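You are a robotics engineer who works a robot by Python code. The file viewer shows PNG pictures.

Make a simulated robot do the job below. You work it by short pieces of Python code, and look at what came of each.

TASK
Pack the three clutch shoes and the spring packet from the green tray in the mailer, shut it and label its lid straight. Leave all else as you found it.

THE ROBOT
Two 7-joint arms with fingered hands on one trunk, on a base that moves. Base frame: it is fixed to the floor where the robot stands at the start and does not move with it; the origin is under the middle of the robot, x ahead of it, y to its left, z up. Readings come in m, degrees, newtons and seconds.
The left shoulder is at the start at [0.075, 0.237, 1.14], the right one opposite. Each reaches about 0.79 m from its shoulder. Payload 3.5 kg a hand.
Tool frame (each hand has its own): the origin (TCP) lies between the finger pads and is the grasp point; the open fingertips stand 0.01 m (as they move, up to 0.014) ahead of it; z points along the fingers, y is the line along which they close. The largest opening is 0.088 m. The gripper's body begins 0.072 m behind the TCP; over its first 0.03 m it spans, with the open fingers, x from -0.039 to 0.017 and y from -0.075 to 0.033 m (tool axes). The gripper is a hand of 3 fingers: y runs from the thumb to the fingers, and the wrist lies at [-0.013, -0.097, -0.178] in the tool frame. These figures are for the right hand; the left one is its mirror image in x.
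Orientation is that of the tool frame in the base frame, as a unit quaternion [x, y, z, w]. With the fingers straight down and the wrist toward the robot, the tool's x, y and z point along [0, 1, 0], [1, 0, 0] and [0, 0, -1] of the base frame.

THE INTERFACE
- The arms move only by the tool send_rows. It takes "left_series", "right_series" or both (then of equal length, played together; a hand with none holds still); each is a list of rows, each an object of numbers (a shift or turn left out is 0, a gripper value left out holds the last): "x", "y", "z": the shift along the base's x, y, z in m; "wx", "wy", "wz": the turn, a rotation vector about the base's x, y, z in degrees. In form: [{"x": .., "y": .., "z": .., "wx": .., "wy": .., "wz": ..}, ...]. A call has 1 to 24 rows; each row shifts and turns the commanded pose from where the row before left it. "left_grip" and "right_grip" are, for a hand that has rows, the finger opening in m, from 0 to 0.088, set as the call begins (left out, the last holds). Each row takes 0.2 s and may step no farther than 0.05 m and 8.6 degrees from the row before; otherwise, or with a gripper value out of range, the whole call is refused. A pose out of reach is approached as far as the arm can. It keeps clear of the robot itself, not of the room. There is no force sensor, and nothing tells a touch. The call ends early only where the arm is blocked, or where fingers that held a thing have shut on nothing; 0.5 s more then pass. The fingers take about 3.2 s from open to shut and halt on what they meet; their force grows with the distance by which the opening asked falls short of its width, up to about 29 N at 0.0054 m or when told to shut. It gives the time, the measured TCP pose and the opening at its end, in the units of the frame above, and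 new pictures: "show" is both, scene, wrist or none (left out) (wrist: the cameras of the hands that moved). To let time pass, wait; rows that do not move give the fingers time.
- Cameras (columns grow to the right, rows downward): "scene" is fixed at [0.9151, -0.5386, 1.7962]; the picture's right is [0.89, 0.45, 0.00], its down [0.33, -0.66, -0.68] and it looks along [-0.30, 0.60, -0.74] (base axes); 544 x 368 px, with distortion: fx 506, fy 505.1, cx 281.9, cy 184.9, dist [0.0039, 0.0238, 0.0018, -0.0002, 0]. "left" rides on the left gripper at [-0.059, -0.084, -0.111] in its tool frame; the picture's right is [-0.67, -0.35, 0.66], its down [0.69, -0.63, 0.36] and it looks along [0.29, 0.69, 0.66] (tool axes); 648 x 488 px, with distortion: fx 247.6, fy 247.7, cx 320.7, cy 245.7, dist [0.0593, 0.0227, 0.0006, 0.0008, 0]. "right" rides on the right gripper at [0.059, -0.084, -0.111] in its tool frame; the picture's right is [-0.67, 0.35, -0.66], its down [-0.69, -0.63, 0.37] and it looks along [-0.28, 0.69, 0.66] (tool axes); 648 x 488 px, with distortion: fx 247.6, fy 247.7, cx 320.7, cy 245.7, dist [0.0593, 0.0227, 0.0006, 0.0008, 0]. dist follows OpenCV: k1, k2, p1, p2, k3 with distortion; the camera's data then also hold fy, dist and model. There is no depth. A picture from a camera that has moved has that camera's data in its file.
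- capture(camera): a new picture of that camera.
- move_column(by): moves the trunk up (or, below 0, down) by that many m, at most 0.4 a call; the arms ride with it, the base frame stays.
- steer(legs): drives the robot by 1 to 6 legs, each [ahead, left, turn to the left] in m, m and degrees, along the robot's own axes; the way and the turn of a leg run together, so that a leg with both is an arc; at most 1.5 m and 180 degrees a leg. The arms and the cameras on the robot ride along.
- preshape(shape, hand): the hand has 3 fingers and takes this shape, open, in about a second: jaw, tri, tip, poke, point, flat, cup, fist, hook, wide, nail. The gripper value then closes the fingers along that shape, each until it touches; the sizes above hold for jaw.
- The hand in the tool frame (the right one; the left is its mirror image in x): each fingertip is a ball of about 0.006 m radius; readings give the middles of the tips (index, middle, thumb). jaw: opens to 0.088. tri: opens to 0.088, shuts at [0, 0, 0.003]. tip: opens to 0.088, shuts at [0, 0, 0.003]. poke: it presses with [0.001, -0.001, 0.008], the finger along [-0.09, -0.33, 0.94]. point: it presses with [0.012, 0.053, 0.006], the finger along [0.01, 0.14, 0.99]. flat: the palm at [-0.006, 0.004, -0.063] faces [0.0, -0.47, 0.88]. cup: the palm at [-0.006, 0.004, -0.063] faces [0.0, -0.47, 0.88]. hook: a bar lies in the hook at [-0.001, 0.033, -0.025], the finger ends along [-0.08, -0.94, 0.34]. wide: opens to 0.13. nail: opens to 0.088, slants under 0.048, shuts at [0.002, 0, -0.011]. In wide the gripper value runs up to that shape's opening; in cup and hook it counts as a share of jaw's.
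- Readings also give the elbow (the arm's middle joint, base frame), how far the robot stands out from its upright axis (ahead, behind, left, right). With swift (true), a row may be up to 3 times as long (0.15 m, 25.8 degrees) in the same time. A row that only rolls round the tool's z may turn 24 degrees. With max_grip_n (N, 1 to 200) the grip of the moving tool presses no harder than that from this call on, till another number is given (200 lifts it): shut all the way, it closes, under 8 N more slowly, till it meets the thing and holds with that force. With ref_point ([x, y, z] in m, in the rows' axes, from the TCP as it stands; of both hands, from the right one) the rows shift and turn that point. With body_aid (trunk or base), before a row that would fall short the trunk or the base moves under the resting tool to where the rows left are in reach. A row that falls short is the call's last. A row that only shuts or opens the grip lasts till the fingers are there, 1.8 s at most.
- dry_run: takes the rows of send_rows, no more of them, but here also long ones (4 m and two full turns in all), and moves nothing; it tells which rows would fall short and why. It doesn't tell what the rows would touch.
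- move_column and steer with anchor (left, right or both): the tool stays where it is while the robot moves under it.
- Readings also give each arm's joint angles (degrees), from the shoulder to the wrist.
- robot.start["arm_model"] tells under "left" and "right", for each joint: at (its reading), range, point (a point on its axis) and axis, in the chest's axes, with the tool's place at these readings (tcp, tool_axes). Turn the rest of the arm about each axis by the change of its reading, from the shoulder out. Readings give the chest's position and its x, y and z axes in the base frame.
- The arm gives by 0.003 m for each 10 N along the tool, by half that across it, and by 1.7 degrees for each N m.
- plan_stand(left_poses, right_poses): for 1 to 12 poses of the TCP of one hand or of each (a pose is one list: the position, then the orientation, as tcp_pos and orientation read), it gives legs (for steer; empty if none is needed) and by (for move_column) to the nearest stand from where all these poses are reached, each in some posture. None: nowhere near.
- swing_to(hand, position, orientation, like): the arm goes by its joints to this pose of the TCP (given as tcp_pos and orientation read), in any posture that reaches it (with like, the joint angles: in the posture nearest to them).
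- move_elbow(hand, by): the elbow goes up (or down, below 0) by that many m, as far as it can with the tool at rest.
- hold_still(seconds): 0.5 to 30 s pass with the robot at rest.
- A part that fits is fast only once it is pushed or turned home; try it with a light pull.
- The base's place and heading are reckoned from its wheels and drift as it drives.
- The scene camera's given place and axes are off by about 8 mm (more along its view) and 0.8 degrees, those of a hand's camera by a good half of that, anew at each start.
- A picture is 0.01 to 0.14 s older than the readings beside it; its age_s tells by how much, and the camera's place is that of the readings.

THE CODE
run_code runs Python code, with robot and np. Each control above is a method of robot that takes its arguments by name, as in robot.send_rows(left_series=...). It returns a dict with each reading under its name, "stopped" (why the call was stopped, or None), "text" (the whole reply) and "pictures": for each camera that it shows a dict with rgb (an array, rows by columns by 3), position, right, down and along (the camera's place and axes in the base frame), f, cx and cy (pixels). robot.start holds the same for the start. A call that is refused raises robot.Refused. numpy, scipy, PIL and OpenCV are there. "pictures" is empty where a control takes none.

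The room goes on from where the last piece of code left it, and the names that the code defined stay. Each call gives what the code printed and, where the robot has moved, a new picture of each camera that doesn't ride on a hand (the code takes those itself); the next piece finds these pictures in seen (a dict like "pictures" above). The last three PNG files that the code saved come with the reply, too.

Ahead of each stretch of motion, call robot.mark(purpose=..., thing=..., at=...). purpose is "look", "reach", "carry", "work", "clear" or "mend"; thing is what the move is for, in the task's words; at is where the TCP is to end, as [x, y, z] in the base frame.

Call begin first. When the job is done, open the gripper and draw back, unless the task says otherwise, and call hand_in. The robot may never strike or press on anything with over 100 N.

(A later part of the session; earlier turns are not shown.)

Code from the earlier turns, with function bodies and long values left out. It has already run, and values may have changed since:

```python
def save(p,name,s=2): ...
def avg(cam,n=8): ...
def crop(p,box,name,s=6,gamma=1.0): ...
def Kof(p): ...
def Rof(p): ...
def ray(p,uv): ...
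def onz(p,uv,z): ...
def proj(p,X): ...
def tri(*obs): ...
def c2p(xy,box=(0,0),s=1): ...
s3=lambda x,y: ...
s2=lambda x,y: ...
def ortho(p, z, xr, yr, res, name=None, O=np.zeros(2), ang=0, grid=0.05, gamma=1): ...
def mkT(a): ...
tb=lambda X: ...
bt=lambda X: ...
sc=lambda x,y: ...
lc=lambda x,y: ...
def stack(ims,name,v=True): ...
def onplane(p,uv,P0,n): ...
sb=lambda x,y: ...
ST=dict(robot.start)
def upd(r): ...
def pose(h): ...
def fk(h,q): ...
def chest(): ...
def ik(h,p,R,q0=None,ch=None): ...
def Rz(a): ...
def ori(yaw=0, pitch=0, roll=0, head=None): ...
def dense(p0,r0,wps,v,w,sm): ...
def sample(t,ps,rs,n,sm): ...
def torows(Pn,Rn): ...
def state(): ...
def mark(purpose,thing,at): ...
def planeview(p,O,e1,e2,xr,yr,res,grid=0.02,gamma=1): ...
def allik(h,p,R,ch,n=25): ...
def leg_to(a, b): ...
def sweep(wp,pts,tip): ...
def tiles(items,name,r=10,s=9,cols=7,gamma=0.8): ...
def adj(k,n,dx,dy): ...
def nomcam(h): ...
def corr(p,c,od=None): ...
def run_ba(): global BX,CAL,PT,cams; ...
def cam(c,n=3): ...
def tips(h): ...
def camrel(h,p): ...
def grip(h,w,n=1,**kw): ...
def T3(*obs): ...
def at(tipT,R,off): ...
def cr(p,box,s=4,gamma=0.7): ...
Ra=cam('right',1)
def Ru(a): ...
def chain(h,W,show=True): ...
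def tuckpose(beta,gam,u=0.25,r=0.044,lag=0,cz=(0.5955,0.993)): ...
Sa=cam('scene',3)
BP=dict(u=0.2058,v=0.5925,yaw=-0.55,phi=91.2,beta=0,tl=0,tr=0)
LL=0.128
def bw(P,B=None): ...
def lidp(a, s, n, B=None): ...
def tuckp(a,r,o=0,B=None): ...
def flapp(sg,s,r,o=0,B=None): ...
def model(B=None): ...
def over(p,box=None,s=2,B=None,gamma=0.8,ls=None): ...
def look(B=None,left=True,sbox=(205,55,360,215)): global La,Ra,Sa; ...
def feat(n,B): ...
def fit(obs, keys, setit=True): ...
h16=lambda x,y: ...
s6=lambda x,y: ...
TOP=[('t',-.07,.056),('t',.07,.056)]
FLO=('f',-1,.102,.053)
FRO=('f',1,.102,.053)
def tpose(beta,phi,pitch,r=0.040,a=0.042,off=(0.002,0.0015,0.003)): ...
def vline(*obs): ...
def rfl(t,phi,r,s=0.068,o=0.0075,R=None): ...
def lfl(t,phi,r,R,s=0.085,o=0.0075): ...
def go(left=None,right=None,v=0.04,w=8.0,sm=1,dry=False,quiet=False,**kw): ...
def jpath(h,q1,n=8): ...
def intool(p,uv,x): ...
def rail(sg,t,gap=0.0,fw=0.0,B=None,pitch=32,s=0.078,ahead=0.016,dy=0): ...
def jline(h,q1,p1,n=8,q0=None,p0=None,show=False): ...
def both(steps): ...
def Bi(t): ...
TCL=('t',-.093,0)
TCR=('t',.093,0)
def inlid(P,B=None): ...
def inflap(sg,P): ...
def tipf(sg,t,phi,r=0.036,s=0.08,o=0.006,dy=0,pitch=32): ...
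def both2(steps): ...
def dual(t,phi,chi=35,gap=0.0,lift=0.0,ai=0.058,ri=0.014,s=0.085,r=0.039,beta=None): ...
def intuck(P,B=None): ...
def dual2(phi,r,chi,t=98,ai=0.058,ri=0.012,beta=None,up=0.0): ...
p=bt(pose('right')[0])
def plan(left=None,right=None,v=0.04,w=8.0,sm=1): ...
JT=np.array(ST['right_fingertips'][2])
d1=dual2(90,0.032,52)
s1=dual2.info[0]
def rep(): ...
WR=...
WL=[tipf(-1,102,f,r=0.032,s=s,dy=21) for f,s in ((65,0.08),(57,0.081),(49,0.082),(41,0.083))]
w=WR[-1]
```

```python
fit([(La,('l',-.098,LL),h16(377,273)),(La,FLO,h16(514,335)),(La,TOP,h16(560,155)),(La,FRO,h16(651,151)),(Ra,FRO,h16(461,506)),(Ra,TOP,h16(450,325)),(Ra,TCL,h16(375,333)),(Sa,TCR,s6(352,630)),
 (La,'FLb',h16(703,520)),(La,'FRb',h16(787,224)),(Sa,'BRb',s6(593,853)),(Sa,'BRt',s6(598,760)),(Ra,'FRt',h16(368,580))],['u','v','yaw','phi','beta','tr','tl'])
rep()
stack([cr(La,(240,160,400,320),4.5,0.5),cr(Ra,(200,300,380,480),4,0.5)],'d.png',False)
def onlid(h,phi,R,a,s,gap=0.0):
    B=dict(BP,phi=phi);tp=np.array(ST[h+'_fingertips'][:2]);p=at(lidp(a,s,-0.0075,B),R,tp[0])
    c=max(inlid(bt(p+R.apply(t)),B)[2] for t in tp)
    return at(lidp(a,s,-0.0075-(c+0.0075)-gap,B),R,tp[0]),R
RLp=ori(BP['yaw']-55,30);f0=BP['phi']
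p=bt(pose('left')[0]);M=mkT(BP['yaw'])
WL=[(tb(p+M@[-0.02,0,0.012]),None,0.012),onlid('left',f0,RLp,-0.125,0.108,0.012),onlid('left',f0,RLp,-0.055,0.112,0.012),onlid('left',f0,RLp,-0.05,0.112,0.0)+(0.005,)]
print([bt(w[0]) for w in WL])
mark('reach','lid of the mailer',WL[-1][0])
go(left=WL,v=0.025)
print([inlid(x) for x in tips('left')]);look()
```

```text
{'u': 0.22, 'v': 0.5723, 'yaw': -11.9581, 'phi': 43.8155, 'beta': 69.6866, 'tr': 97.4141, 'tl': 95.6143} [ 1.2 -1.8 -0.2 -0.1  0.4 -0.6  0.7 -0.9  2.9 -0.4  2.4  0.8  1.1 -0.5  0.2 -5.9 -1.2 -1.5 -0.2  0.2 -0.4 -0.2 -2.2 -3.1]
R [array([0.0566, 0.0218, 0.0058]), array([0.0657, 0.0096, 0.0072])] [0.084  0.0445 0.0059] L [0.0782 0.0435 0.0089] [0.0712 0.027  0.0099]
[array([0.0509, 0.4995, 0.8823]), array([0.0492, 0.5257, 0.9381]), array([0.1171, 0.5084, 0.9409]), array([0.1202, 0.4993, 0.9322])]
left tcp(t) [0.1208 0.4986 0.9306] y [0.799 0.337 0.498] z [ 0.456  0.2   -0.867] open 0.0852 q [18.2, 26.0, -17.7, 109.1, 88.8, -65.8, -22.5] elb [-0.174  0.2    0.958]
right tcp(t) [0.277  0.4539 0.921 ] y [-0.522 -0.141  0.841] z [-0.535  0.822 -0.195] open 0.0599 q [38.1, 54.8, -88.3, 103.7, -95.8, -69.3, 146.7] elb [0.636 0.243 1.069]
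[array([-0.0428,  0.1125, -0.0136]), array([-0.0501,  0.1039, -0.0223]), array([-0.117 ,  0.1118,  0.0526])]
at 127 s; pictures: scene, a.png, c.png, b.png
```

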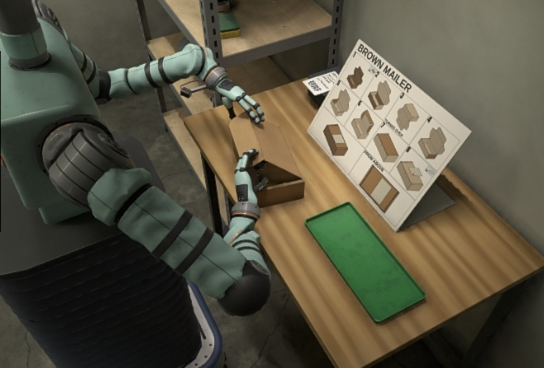

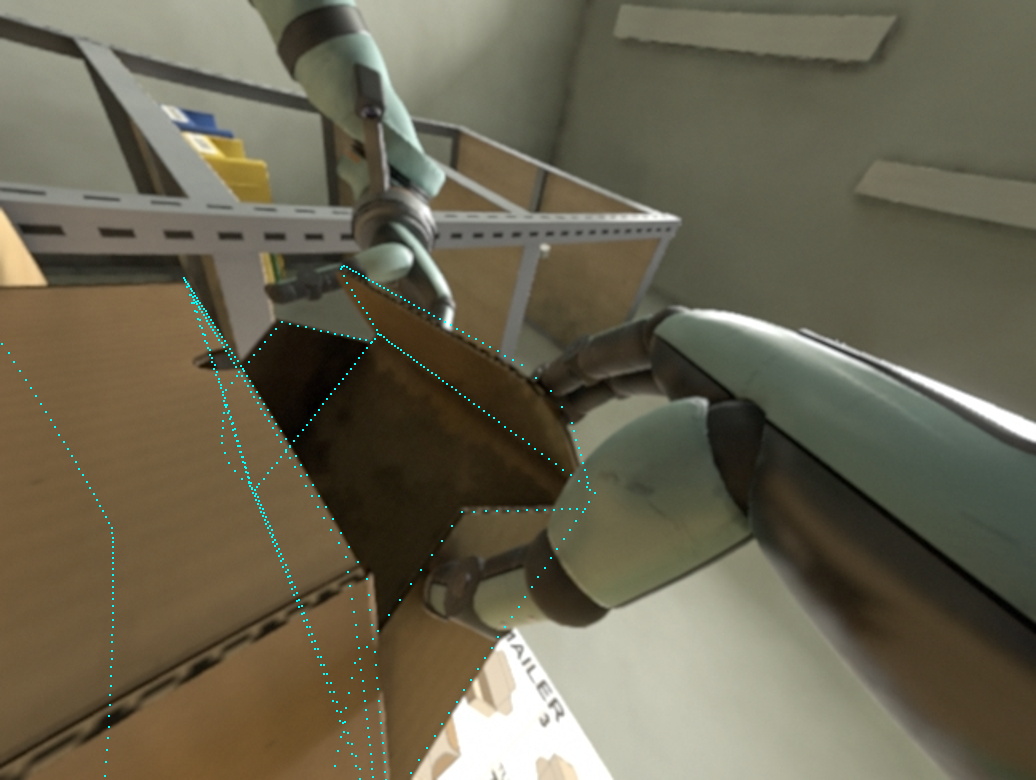

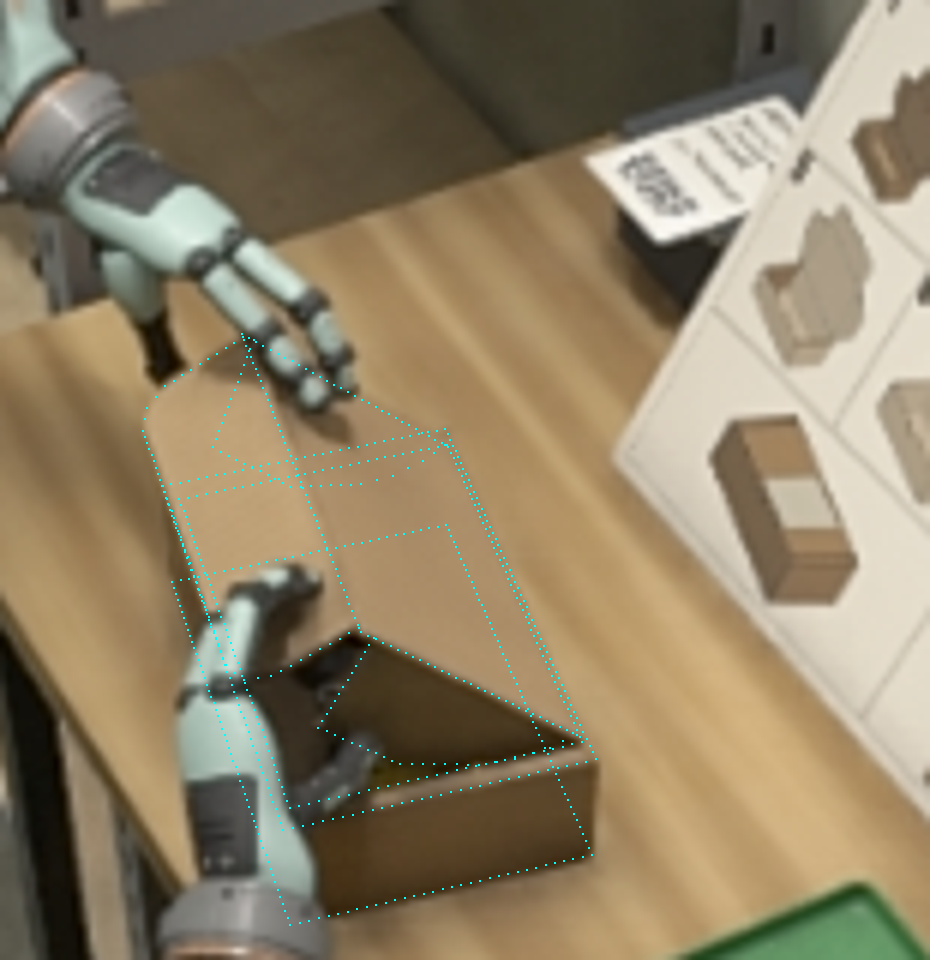

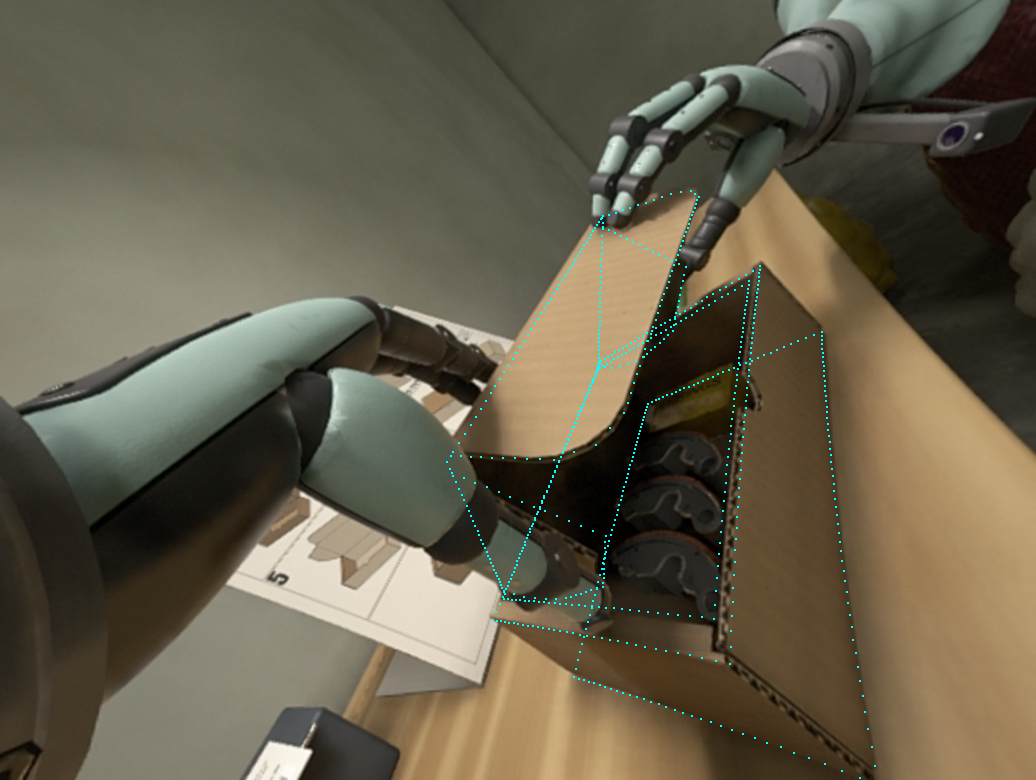

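View /workdir/runs/start0/d.png

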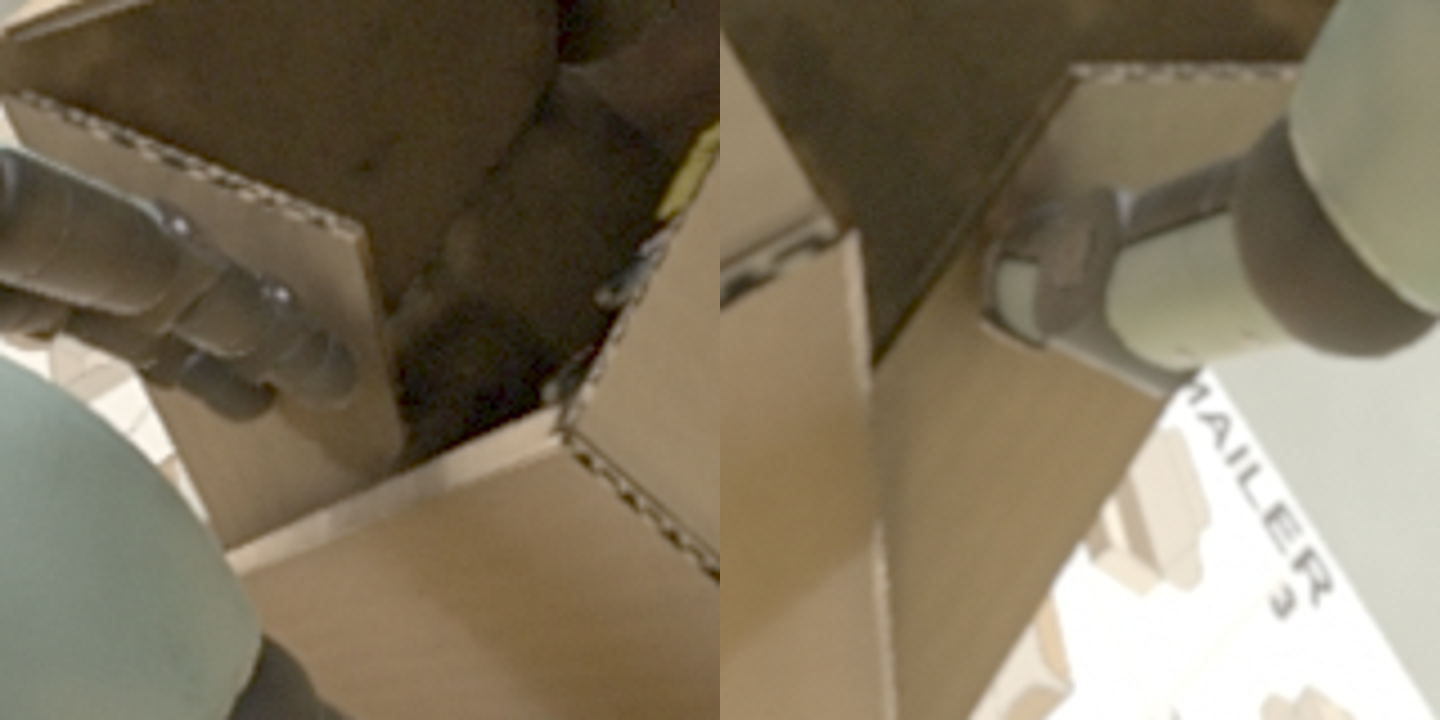

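```python
BP.update(v=0.573,yaw=-12.1)
M=mkT(BP['yaw']);RLp=ori(BP['yaw']-52,30);RT=dual2(62,0.037,50,beta=64)[1];JT=np.array(ST['right_fingertips'][2])
def thumb(phi,beta,a=0.045,r=0.04,o=0.0075): return at(tuckp(a,r,o,dict(BP,phi=phi,beta=beta)),RT,JT),RT
p=bt(pose('right')[0])
WL=[onlid('left',42,RLp,-0.046,0.112),onlid('left',39,RLp,-0.046,0.112),onlid('left',35,RLp,-0.046,0.112),onlid('left',33,RLp,-0.046,0.112),onlid('left',32,RLp,-0.046,0.112)]
WR=[(tb(p+M@[0.004,0,0]),None,0.002),(tb(p+M@[0.014,-0.012,0.016]),None,0.012),thumb(35,64,0.112,0.036,0.02),thumb(33,64,0.052,0.04,0.018),thumb(32,64,0.045,0.04,0.009)+(0.008,)]
print([bt(w[0]) for w in WR]);chain('right',WR+[thumb(32,112),thumb(21,108,r=0.033)])
mark('work','lid and tuck flap of the mailer',thumb(32,112)[0])
go(left=WL,right=WR,v=0.025)
BP.update(phi=32,beta=64,tl=90,tr=90)
print([inlid(x) for x in tips('left')],intuck(tips('right')[2]));look()
```

```text
[array([0.2809, 0.453 , 0.921 ]), array([0.2882, 0.4392, 0.937 ]), array([0.2806, 0.4088, 0.971 ]), array([0.2209, 0.4166, 0.9621]), array([0.2148, 0.4217, 0.9519])]
[0.281 0.453 0.921] [ 38.  55. -88. 103. -96. -70. 148.] err 0.0 elb [0.64 0.24 1.07] wr [0.435 0.327 0.881]
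[0.288 0.439 0.937] [ 37.  58. -89. 108. -96. -69. 146.] err 0.0 elb [0.65 0.23 1.08] wr [0.442 0.314 0.897]
[0.281 0.409 0.971] [ 32.  61. -85. 128. -74. -67. 122.] err 0.0 elb [0.66 0.21 1.07] wr [0.406 0.251 0.951]
[0.221 0.417 0.962] [ 34.  49. -85. 123. -68. -66. 112.] err 0.0 elb [0.62 0.23 1.03] wr [0.347 0.259 0.942]
[0.215 0.422 0.952] [ 34.  47. -85. 120. -69. -66. 114.] err 0.0 elb [0.61 0.24 1.03] wr [0.341 0.264 0.932]
[0.22  0.445 0.927] [ 35.  45. -85. 112. -72. -66. 121.] err 0.0 elb [0.6  0.24 1.03] wr [0.346 0.288 0.907]
[0.219 0.44  0.911] [ 34.  44. -86. 109. -74. -67. 123.] err 0.0 elb [0.6  0.24 1.02] wr [0.344 0.282 0.891]
left tcp(t) [0.113  0.4787 0.9098] y [0.778 0.377 0.502] z [ 0.453  0.217 -0.865] open 0.0844 q [12.1, 25.4, -17.6, 111.7, 85.2, -62.7, -24.4] elb [-0.174  0.161  0.948]
right tcp(t) [0.2133 0.4223 0.9517] y [-0.505  0.105  0.857] z [-0.379  0.865 -0.329] open 0.0648 q [32.2, 46.8, -83.7, 120.5, -69.6, -64.2, 112.1] elb [0.61  0.229 1.025]
[array([-0.0525,  0.1142, -0.0011]), array([-0.055 ,  0.1035, -0.0147]), array([-0.1186,  0.1293,  0.059 ])] [0.0443 0.0407 0.0079]
at 130 s; pictures: scene, a.png, c.png, b.png
```

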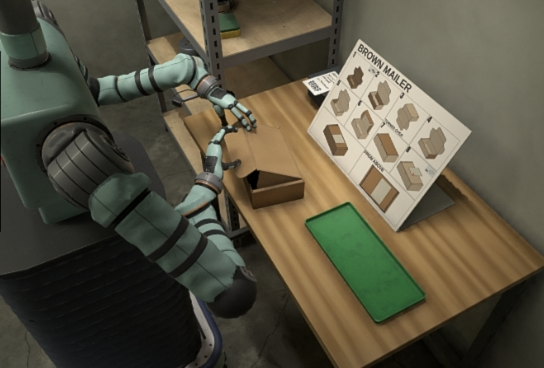

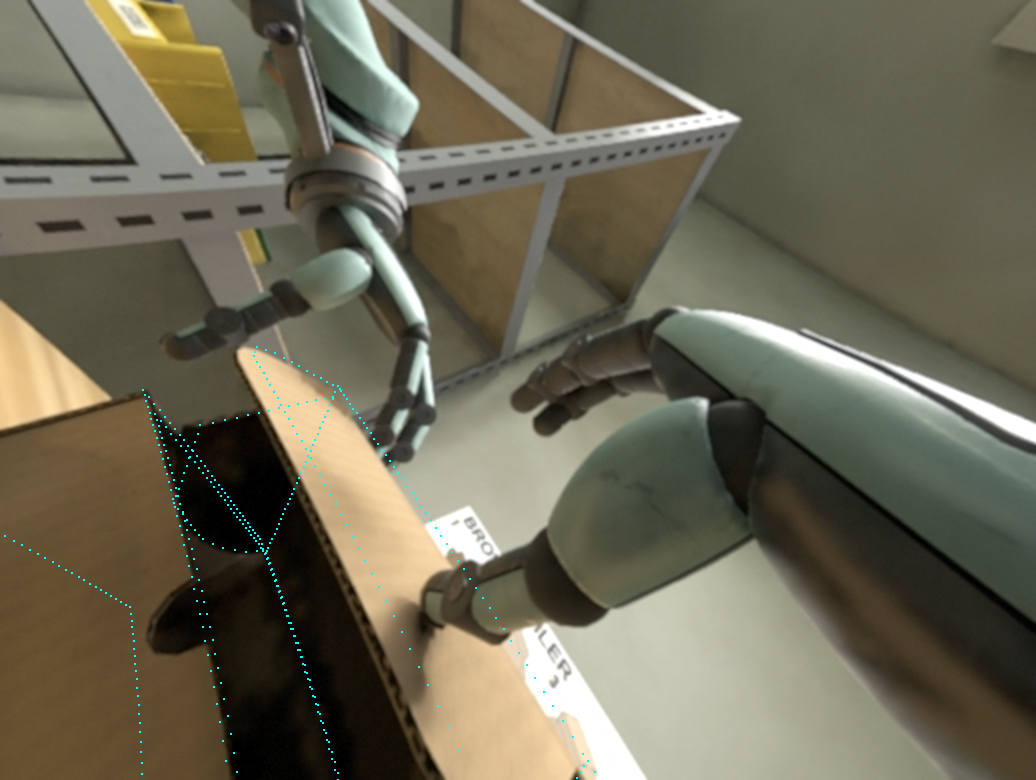

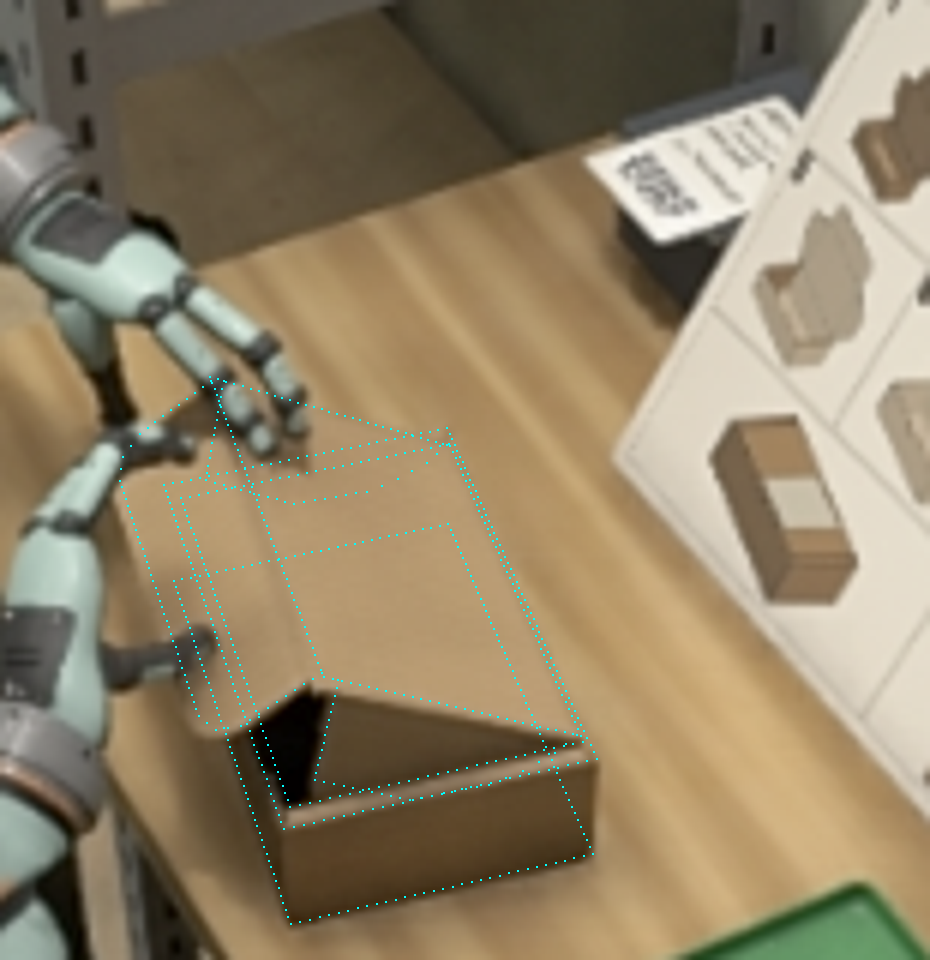

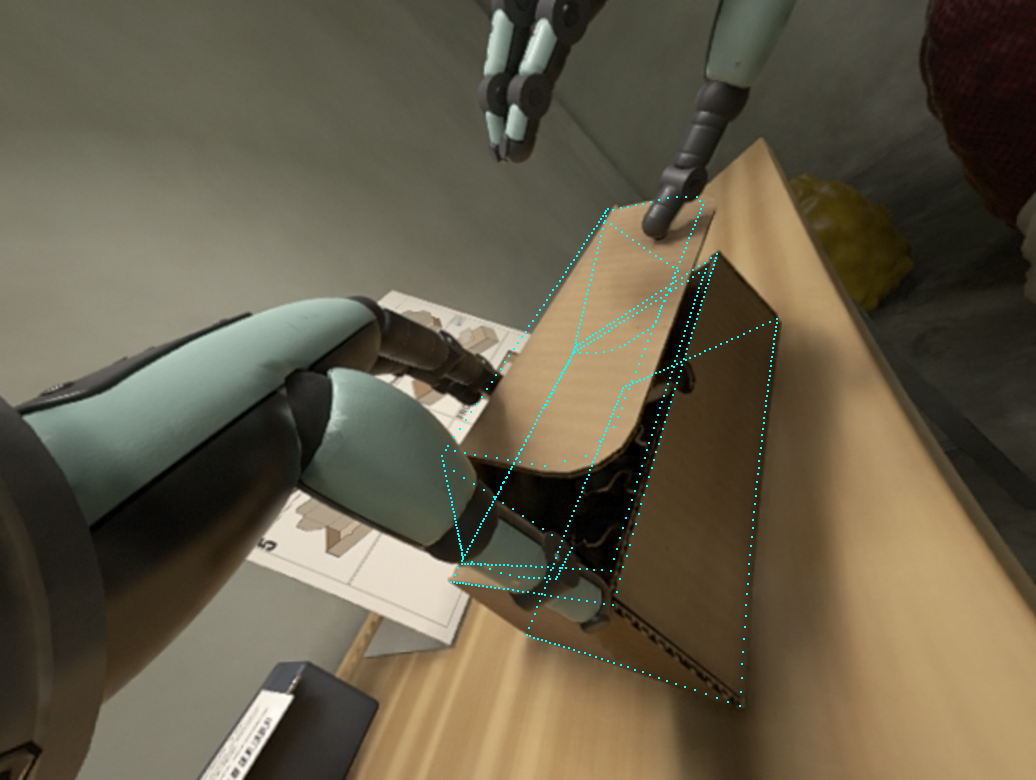

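```python
WR=[thumb(30,b,r=r_) for b,r_ in [(70,0.038),(82,0.037),(94,0.0365),(104,0.036),(113,0.036)]]
mark('work','tuck flap of the mailer',WR[-1][0])
go(right=WR,v=0.006)
BP.update(phi=30,beta=112)
print([inlid(x) for x in tips('left')],intuck(tips('right')[2]));look()
```

```text
left tcp(t) [0.1133 0.4773 0.9104] y [0.779 0.375 0.501] z [ 0.451  0.219 -0.865] open 0.0856 q [12.1, 25.5, -17.6, 111.7, 85.2, -62.8, -24.3] elb [-0.174  0.161  0.948]
right tcp(t) [0.2198 0.4446 0.9291] y [-0.5    0.103  0.86 ] z [-0.382  0.865 -0.326] open 0.0658 q [33.5, 45.8, -83.9, 113.0, -73.2, -64.6, 120.4] elb [0.604 0.237 1.025]
[array([-0.0468,  0.1155, -0.0136]), array([-0.0544,  0.1044, -0.0181]), array([-0.1181,  0.1327,  0.0546])] [0.0437 0.0374 0.0077]
at 132 s; pictures: scene, a.png, c.png, b.png
```

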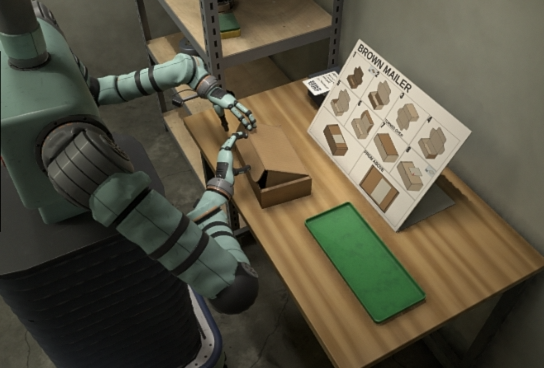

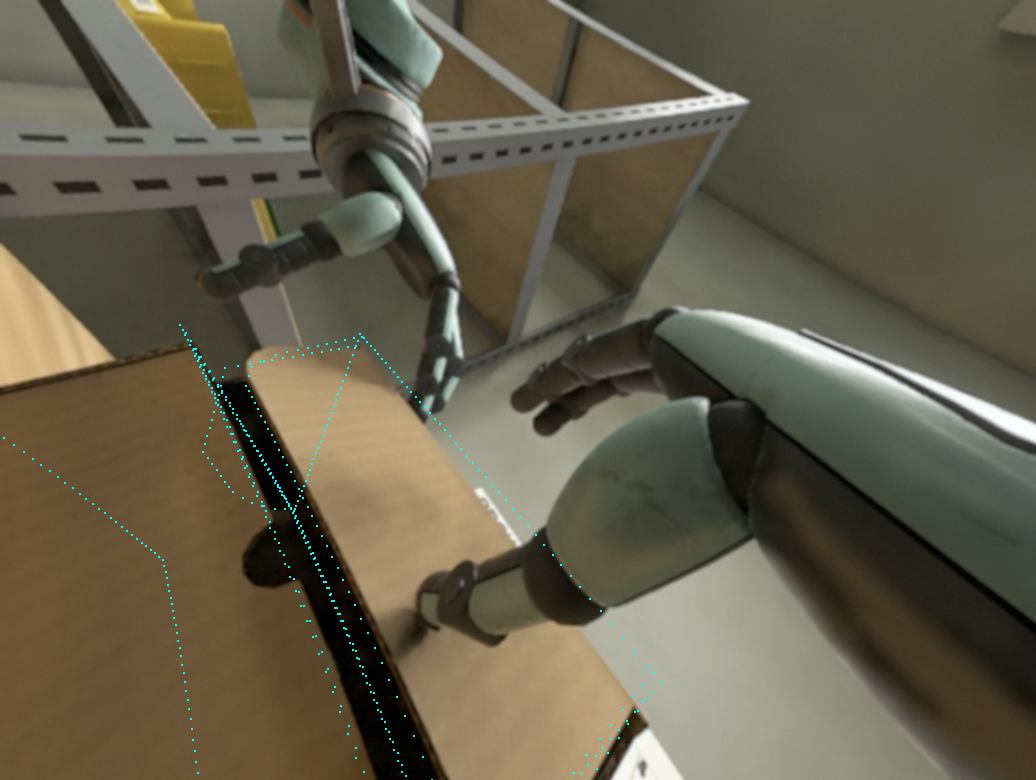

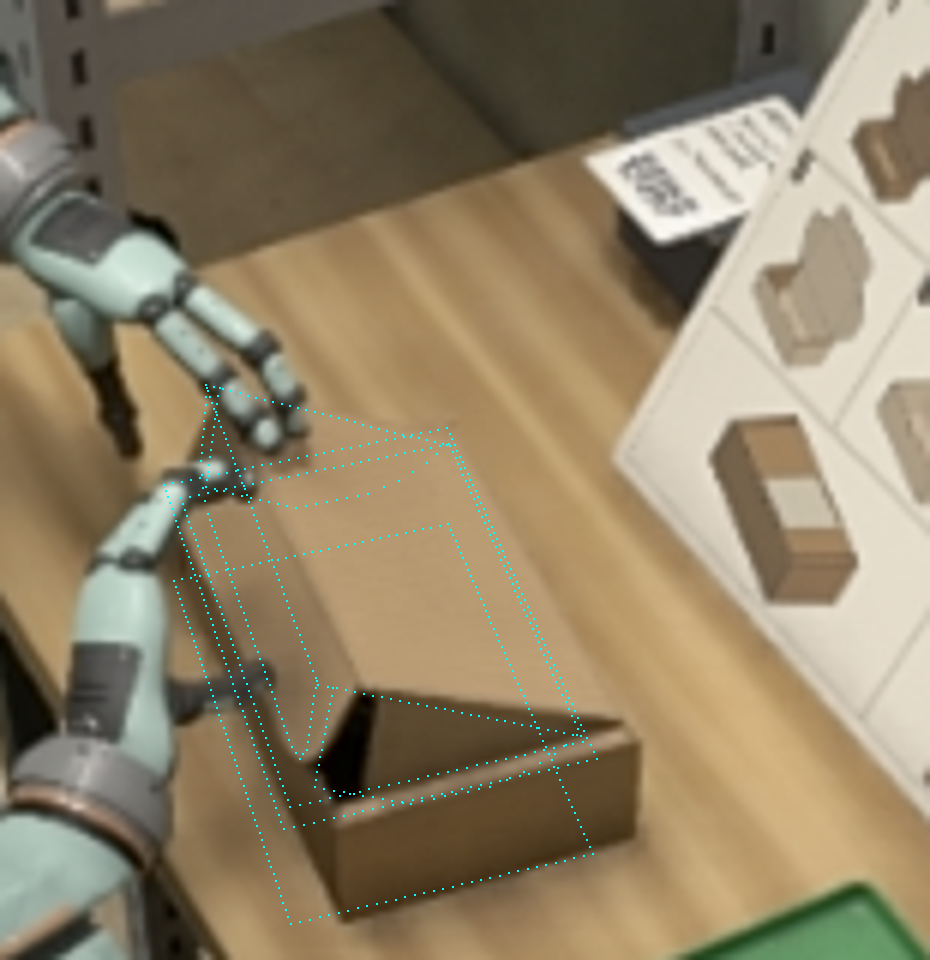

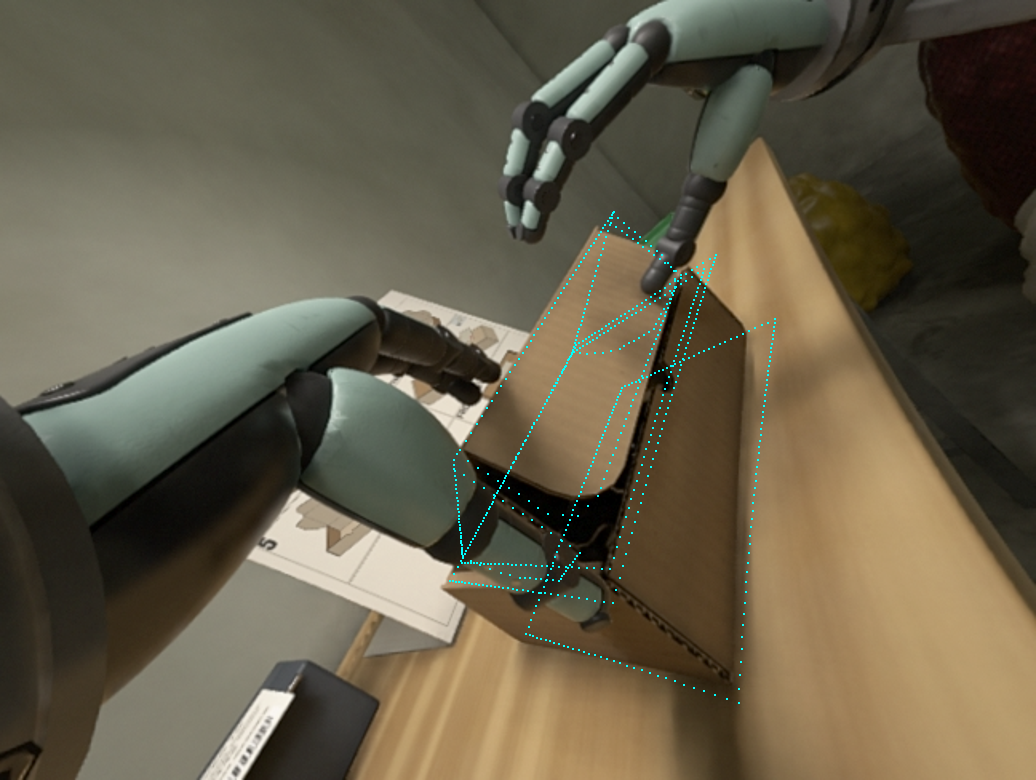

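```python
BP.update(beta=95)
fit([(La,TOP,h16(650,370)),(La,TCR,h16(598,228)),(La,'FLb',h16(735,686)),(La,'FRb',h16(747,332)),(La,'FRt',h16(688,268)),(La,'BLt',h16(443,589)),(La,TCL,h16(467,451)),
 (Ra,TOP,h16(330,535)),(Ra,TOP,h16(420,730)),(Ra,'FLt',h16(189,345)),(Ra,TCR,h16(637,712)),
 (Sa,TCR,s6(360,688)),(Sa,'BRb',s6(636,833)),(Sa,'BRt',s6(641,740)),(Sa,'FRt',s6(335,829)),(Sa,'FRb',s6(343,922))],['u','v','yaw','phi','beta'])
def inbox(P): return (np.asarray(P)-[BP['u'],BP['v'],0])@mkT(BP['yaw'])
print([inlid(x) for x in tips('left')],intuck(tips('right')[2]),inbox(tips('right')),inbox(tuckp(0,0.056)))
```

```text
{'u': 0.2174, 'v': 0.5851, 'yaw': -7.5677, 'phi': 28.2697, 'beta': 92.4809} [-0.5  0.1  2.9 -2.7 -3.4 -1.9 -2.1 -0.1  0.6  0.5 -0.2  0.   0.3 -0.5  0.2 -1.2 -4.9  0.8 -0.7  0.1 -0.8 -0.7  0.2 -0.6 -0.2 -0.  -0.4 -0.5 -0.1]
[array([-0.0499,  0.1218, -0.0135]), array([-0.0565,  0.1101, -0.0179]), array([-0.1248,  0.136 ,  0.0514])] [0.0379 0.0405 0.0089] [[-0.0038 -0.1377  0.9597]
 [ 0.0061 -0.1302  0.9645]
 [ 0.0379 -0.1384  0.893 ]] [-0.     -0.1371  0.8752]
at 132 s; pictures: none, as the robot has not moved
```

```python
LI=np.array([-0.0055,0.049,0.002]);RB=ori(BP['yaw']-88,3,10)
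WL=[(at(bw([-0.048,-0.075,0.945]),ori(BP['yaw']-62,24,2),LI),ori(BP['yaw']-62,24,2)),(at(bw([-0.036,0.032,0.90]),ori(BP['yaw']-85,6,10),LI),ori(BP['yaw']-85,6,10)),(at(bw([0.015,0.028,0.855]),RB,LI),RB),(at(bw([0.016,0.0135,0.85]),RB,LI),RB,0.006)]
chain('left',WL)
for w in WL: print(inbox(bt(w[0]+w[1].apply([0,-0.05,0]))),inbox(bt(w[0]+w[1].apply([-0.059,-0.084,-0.111]))))
mark('reach','back wall of the mailer',WL[-1][0])
go(left=WL,v=0.03)
print(inbox(tips('left')),intuck(tips('right')[2]));look()
```

```text
[0.115 0.507 0.927] [ 23.  28. -20. 106.  89. -70. -20.] err 0.0 elb [-0.18  0.22  0.97] wr [-0.038  0.459  1.051]
[0.137 0.63  0.898] [ 55.  18. -26.  56.  99. -85. -50.] err 0.0 elb [-0.09  0.35  1.06] wr [0.022 0.618 1.064]
[0.188 0.621 0.855] [ 58.  10. -30.  46.  93. -79. -56.] err 0.0 elb [-0.04  0.36  1.06] wr [0.081 0.614 1.028]
[0.187 0.607 0.85 ] [ 54.  11. -31.  52.  92. -79. -53.] err 0.0 elb [-0.05  0.35  1.04] wr [0.08  0.599 1.023]
[-0.1318 -0.1118  0.9068] [-0.17   -0.2023  0.9922]
[-0.1349  0.0302  0.8927] [-0.1735 -0.0501  0.9877]
[-0.0841  0.0305  0.8528] [-0.1212 -0.0479  0.95  ]
[-0.0831  0.016   0.8478] [-0.1202 -0.0624  0.945 ]
left tcp(t) [0.1888 0.6077 0.8494] y [ 0.993 -0.104  0.053] z [ 0.069  0.163 -0.984] open 0.0856 q [53.7, 11.9, -32.3, 53.7, 92.3, -78.5, -51.4] elb [-0.058  0.348  1.041]
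right tcp(t) [0.2204 0.4444 0.928 ] y [-0.5    0.103  0.86 ] z [-0.382  0.865 -0.326] open 0.066 q [33.5, 45.8, -84.0, 113.1, -73.2, -64.6, 120.3] elb [0.603 0.234 1.024]
[[ 0.0186  0.0152  0.8503]
 [ 0.0185  0.0294  0.8506]
 [-0.0814  0.0175  0.8455]] [0.0404 0.0404 0.0086]
at 135 s; pictures: scene, a.png, c.png, b.png
```

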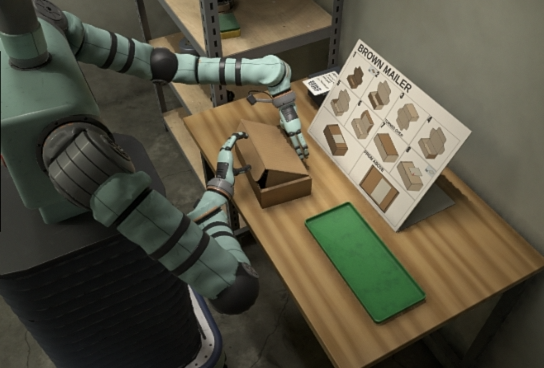

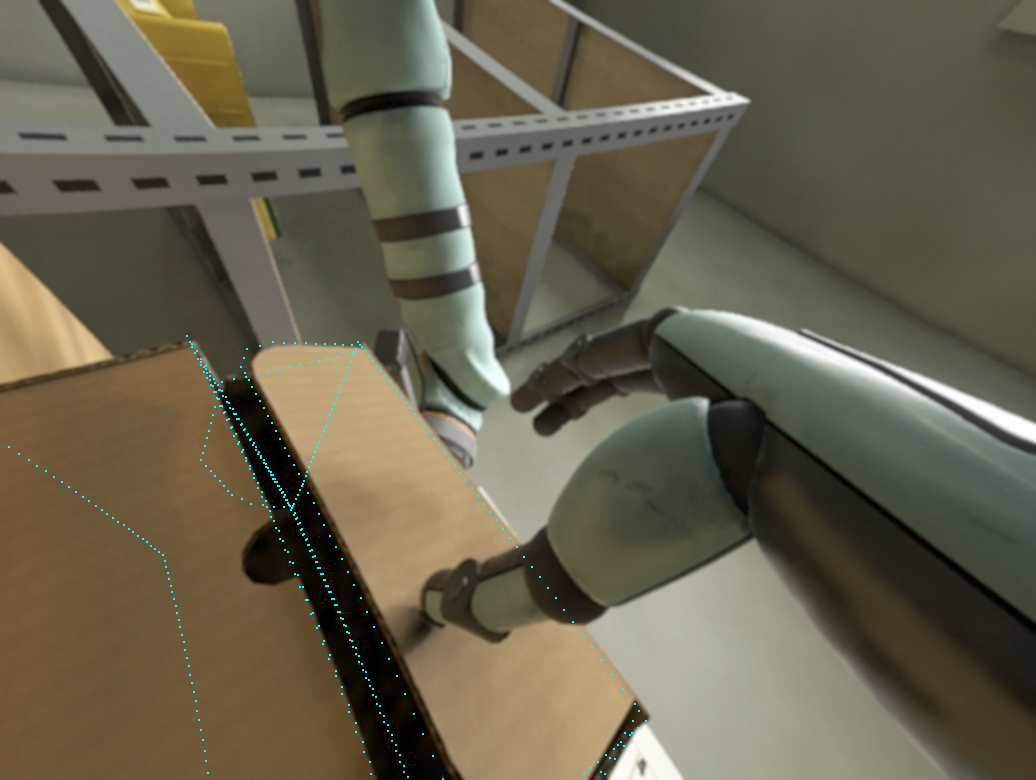

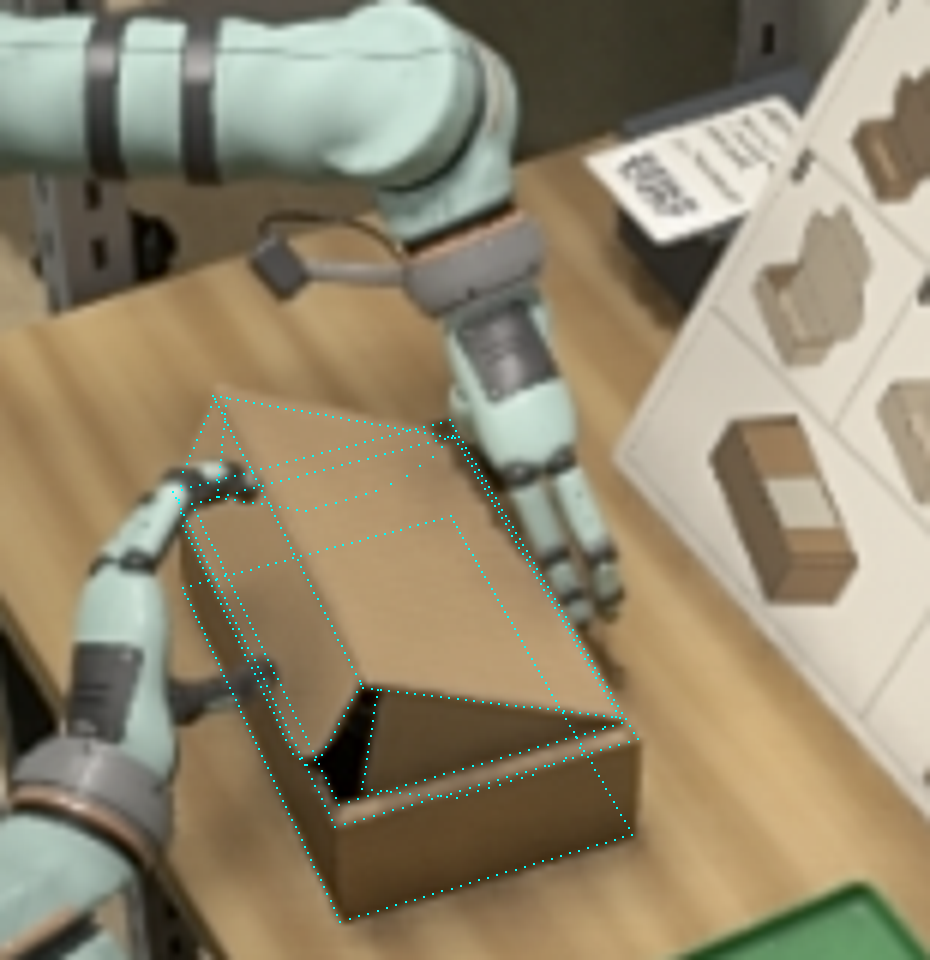

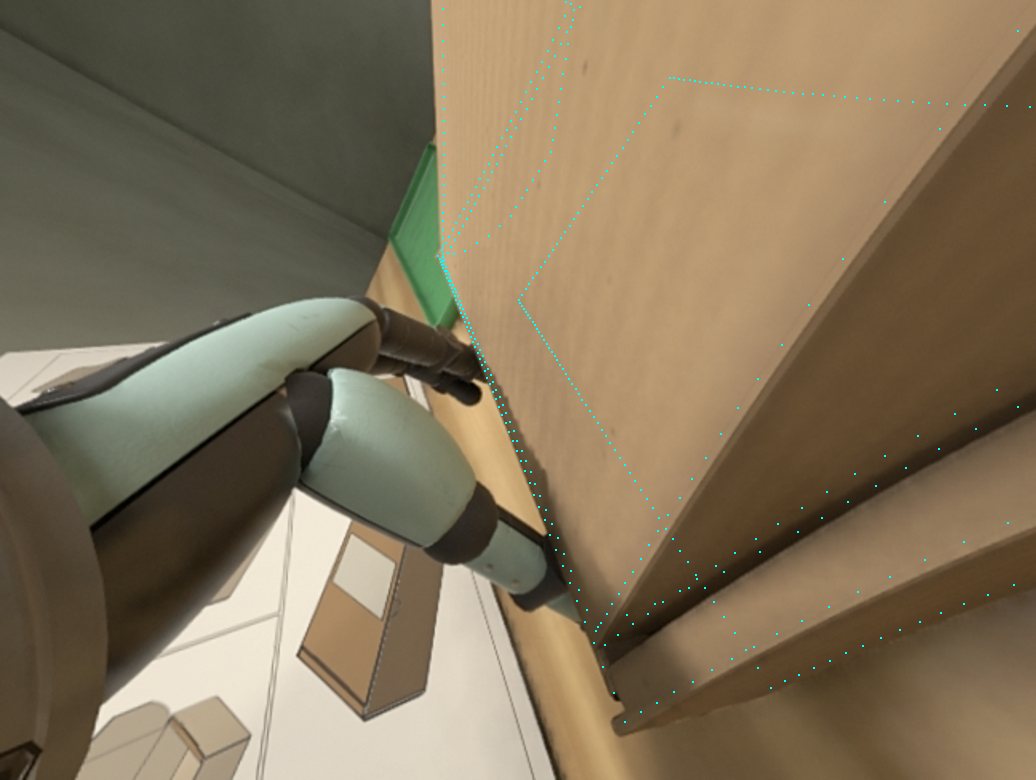

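```python
M=mkT(BP['yaw']);p=bt(pose('right')[0])
WR=[(tb(p+M@[-0.001,0.008,-0.0025]),None),(tb(p+M@[-0.002,0.0155,-0.004]),None)]
mark('work','tuck flap of the mailer',WR[-1][0])
go(right=WR,v=0.004)
BP.update(beta=111,phi=28.5,v=BP['v']+0.002)
print(inbox(tips('left')),inbox(tips('right')),intuck(tips('right')[2]));look(left=False);cr(Sa,(235,150,300,215),14,0.7).save('b.png')
```

```text
left tcp(t) [0.1889 0.6077 0.8495] y [ 0.993 -0.104  0.053] z [ 0.069  0.163 -0.984] open 0.0809 q [53.7, 11.9, -32.3, 53.7, 92.4, -78.5, -51.4] elb [-0.058  0.348  1.041]
right tcp(t) [0.2208 0.4609 0.9233] y [-0.5    0.104  0.86 ] z [-0.38   0.866 -0.325] open 0.0665 q [34.6, 45.0, -83.1, 110.2, -73.5, -63.5, 122.2] elb [0.597 0.242 1.026]
[[ 0.019   0.0132  0.8504]
 [ 0.0189  0.0274  0.8507]
 [-0.081   0.0155  0.8456]] [[-0.0047 -0.1233  0.9539]
 [ 0.0053 -0.1158  0.9587]
 [ 0.0399 -0.1239  0.8868]] [0.0399 0.0405 0.0062]
at 136 s; pictures: scene, a.png, c.png, b.png
```

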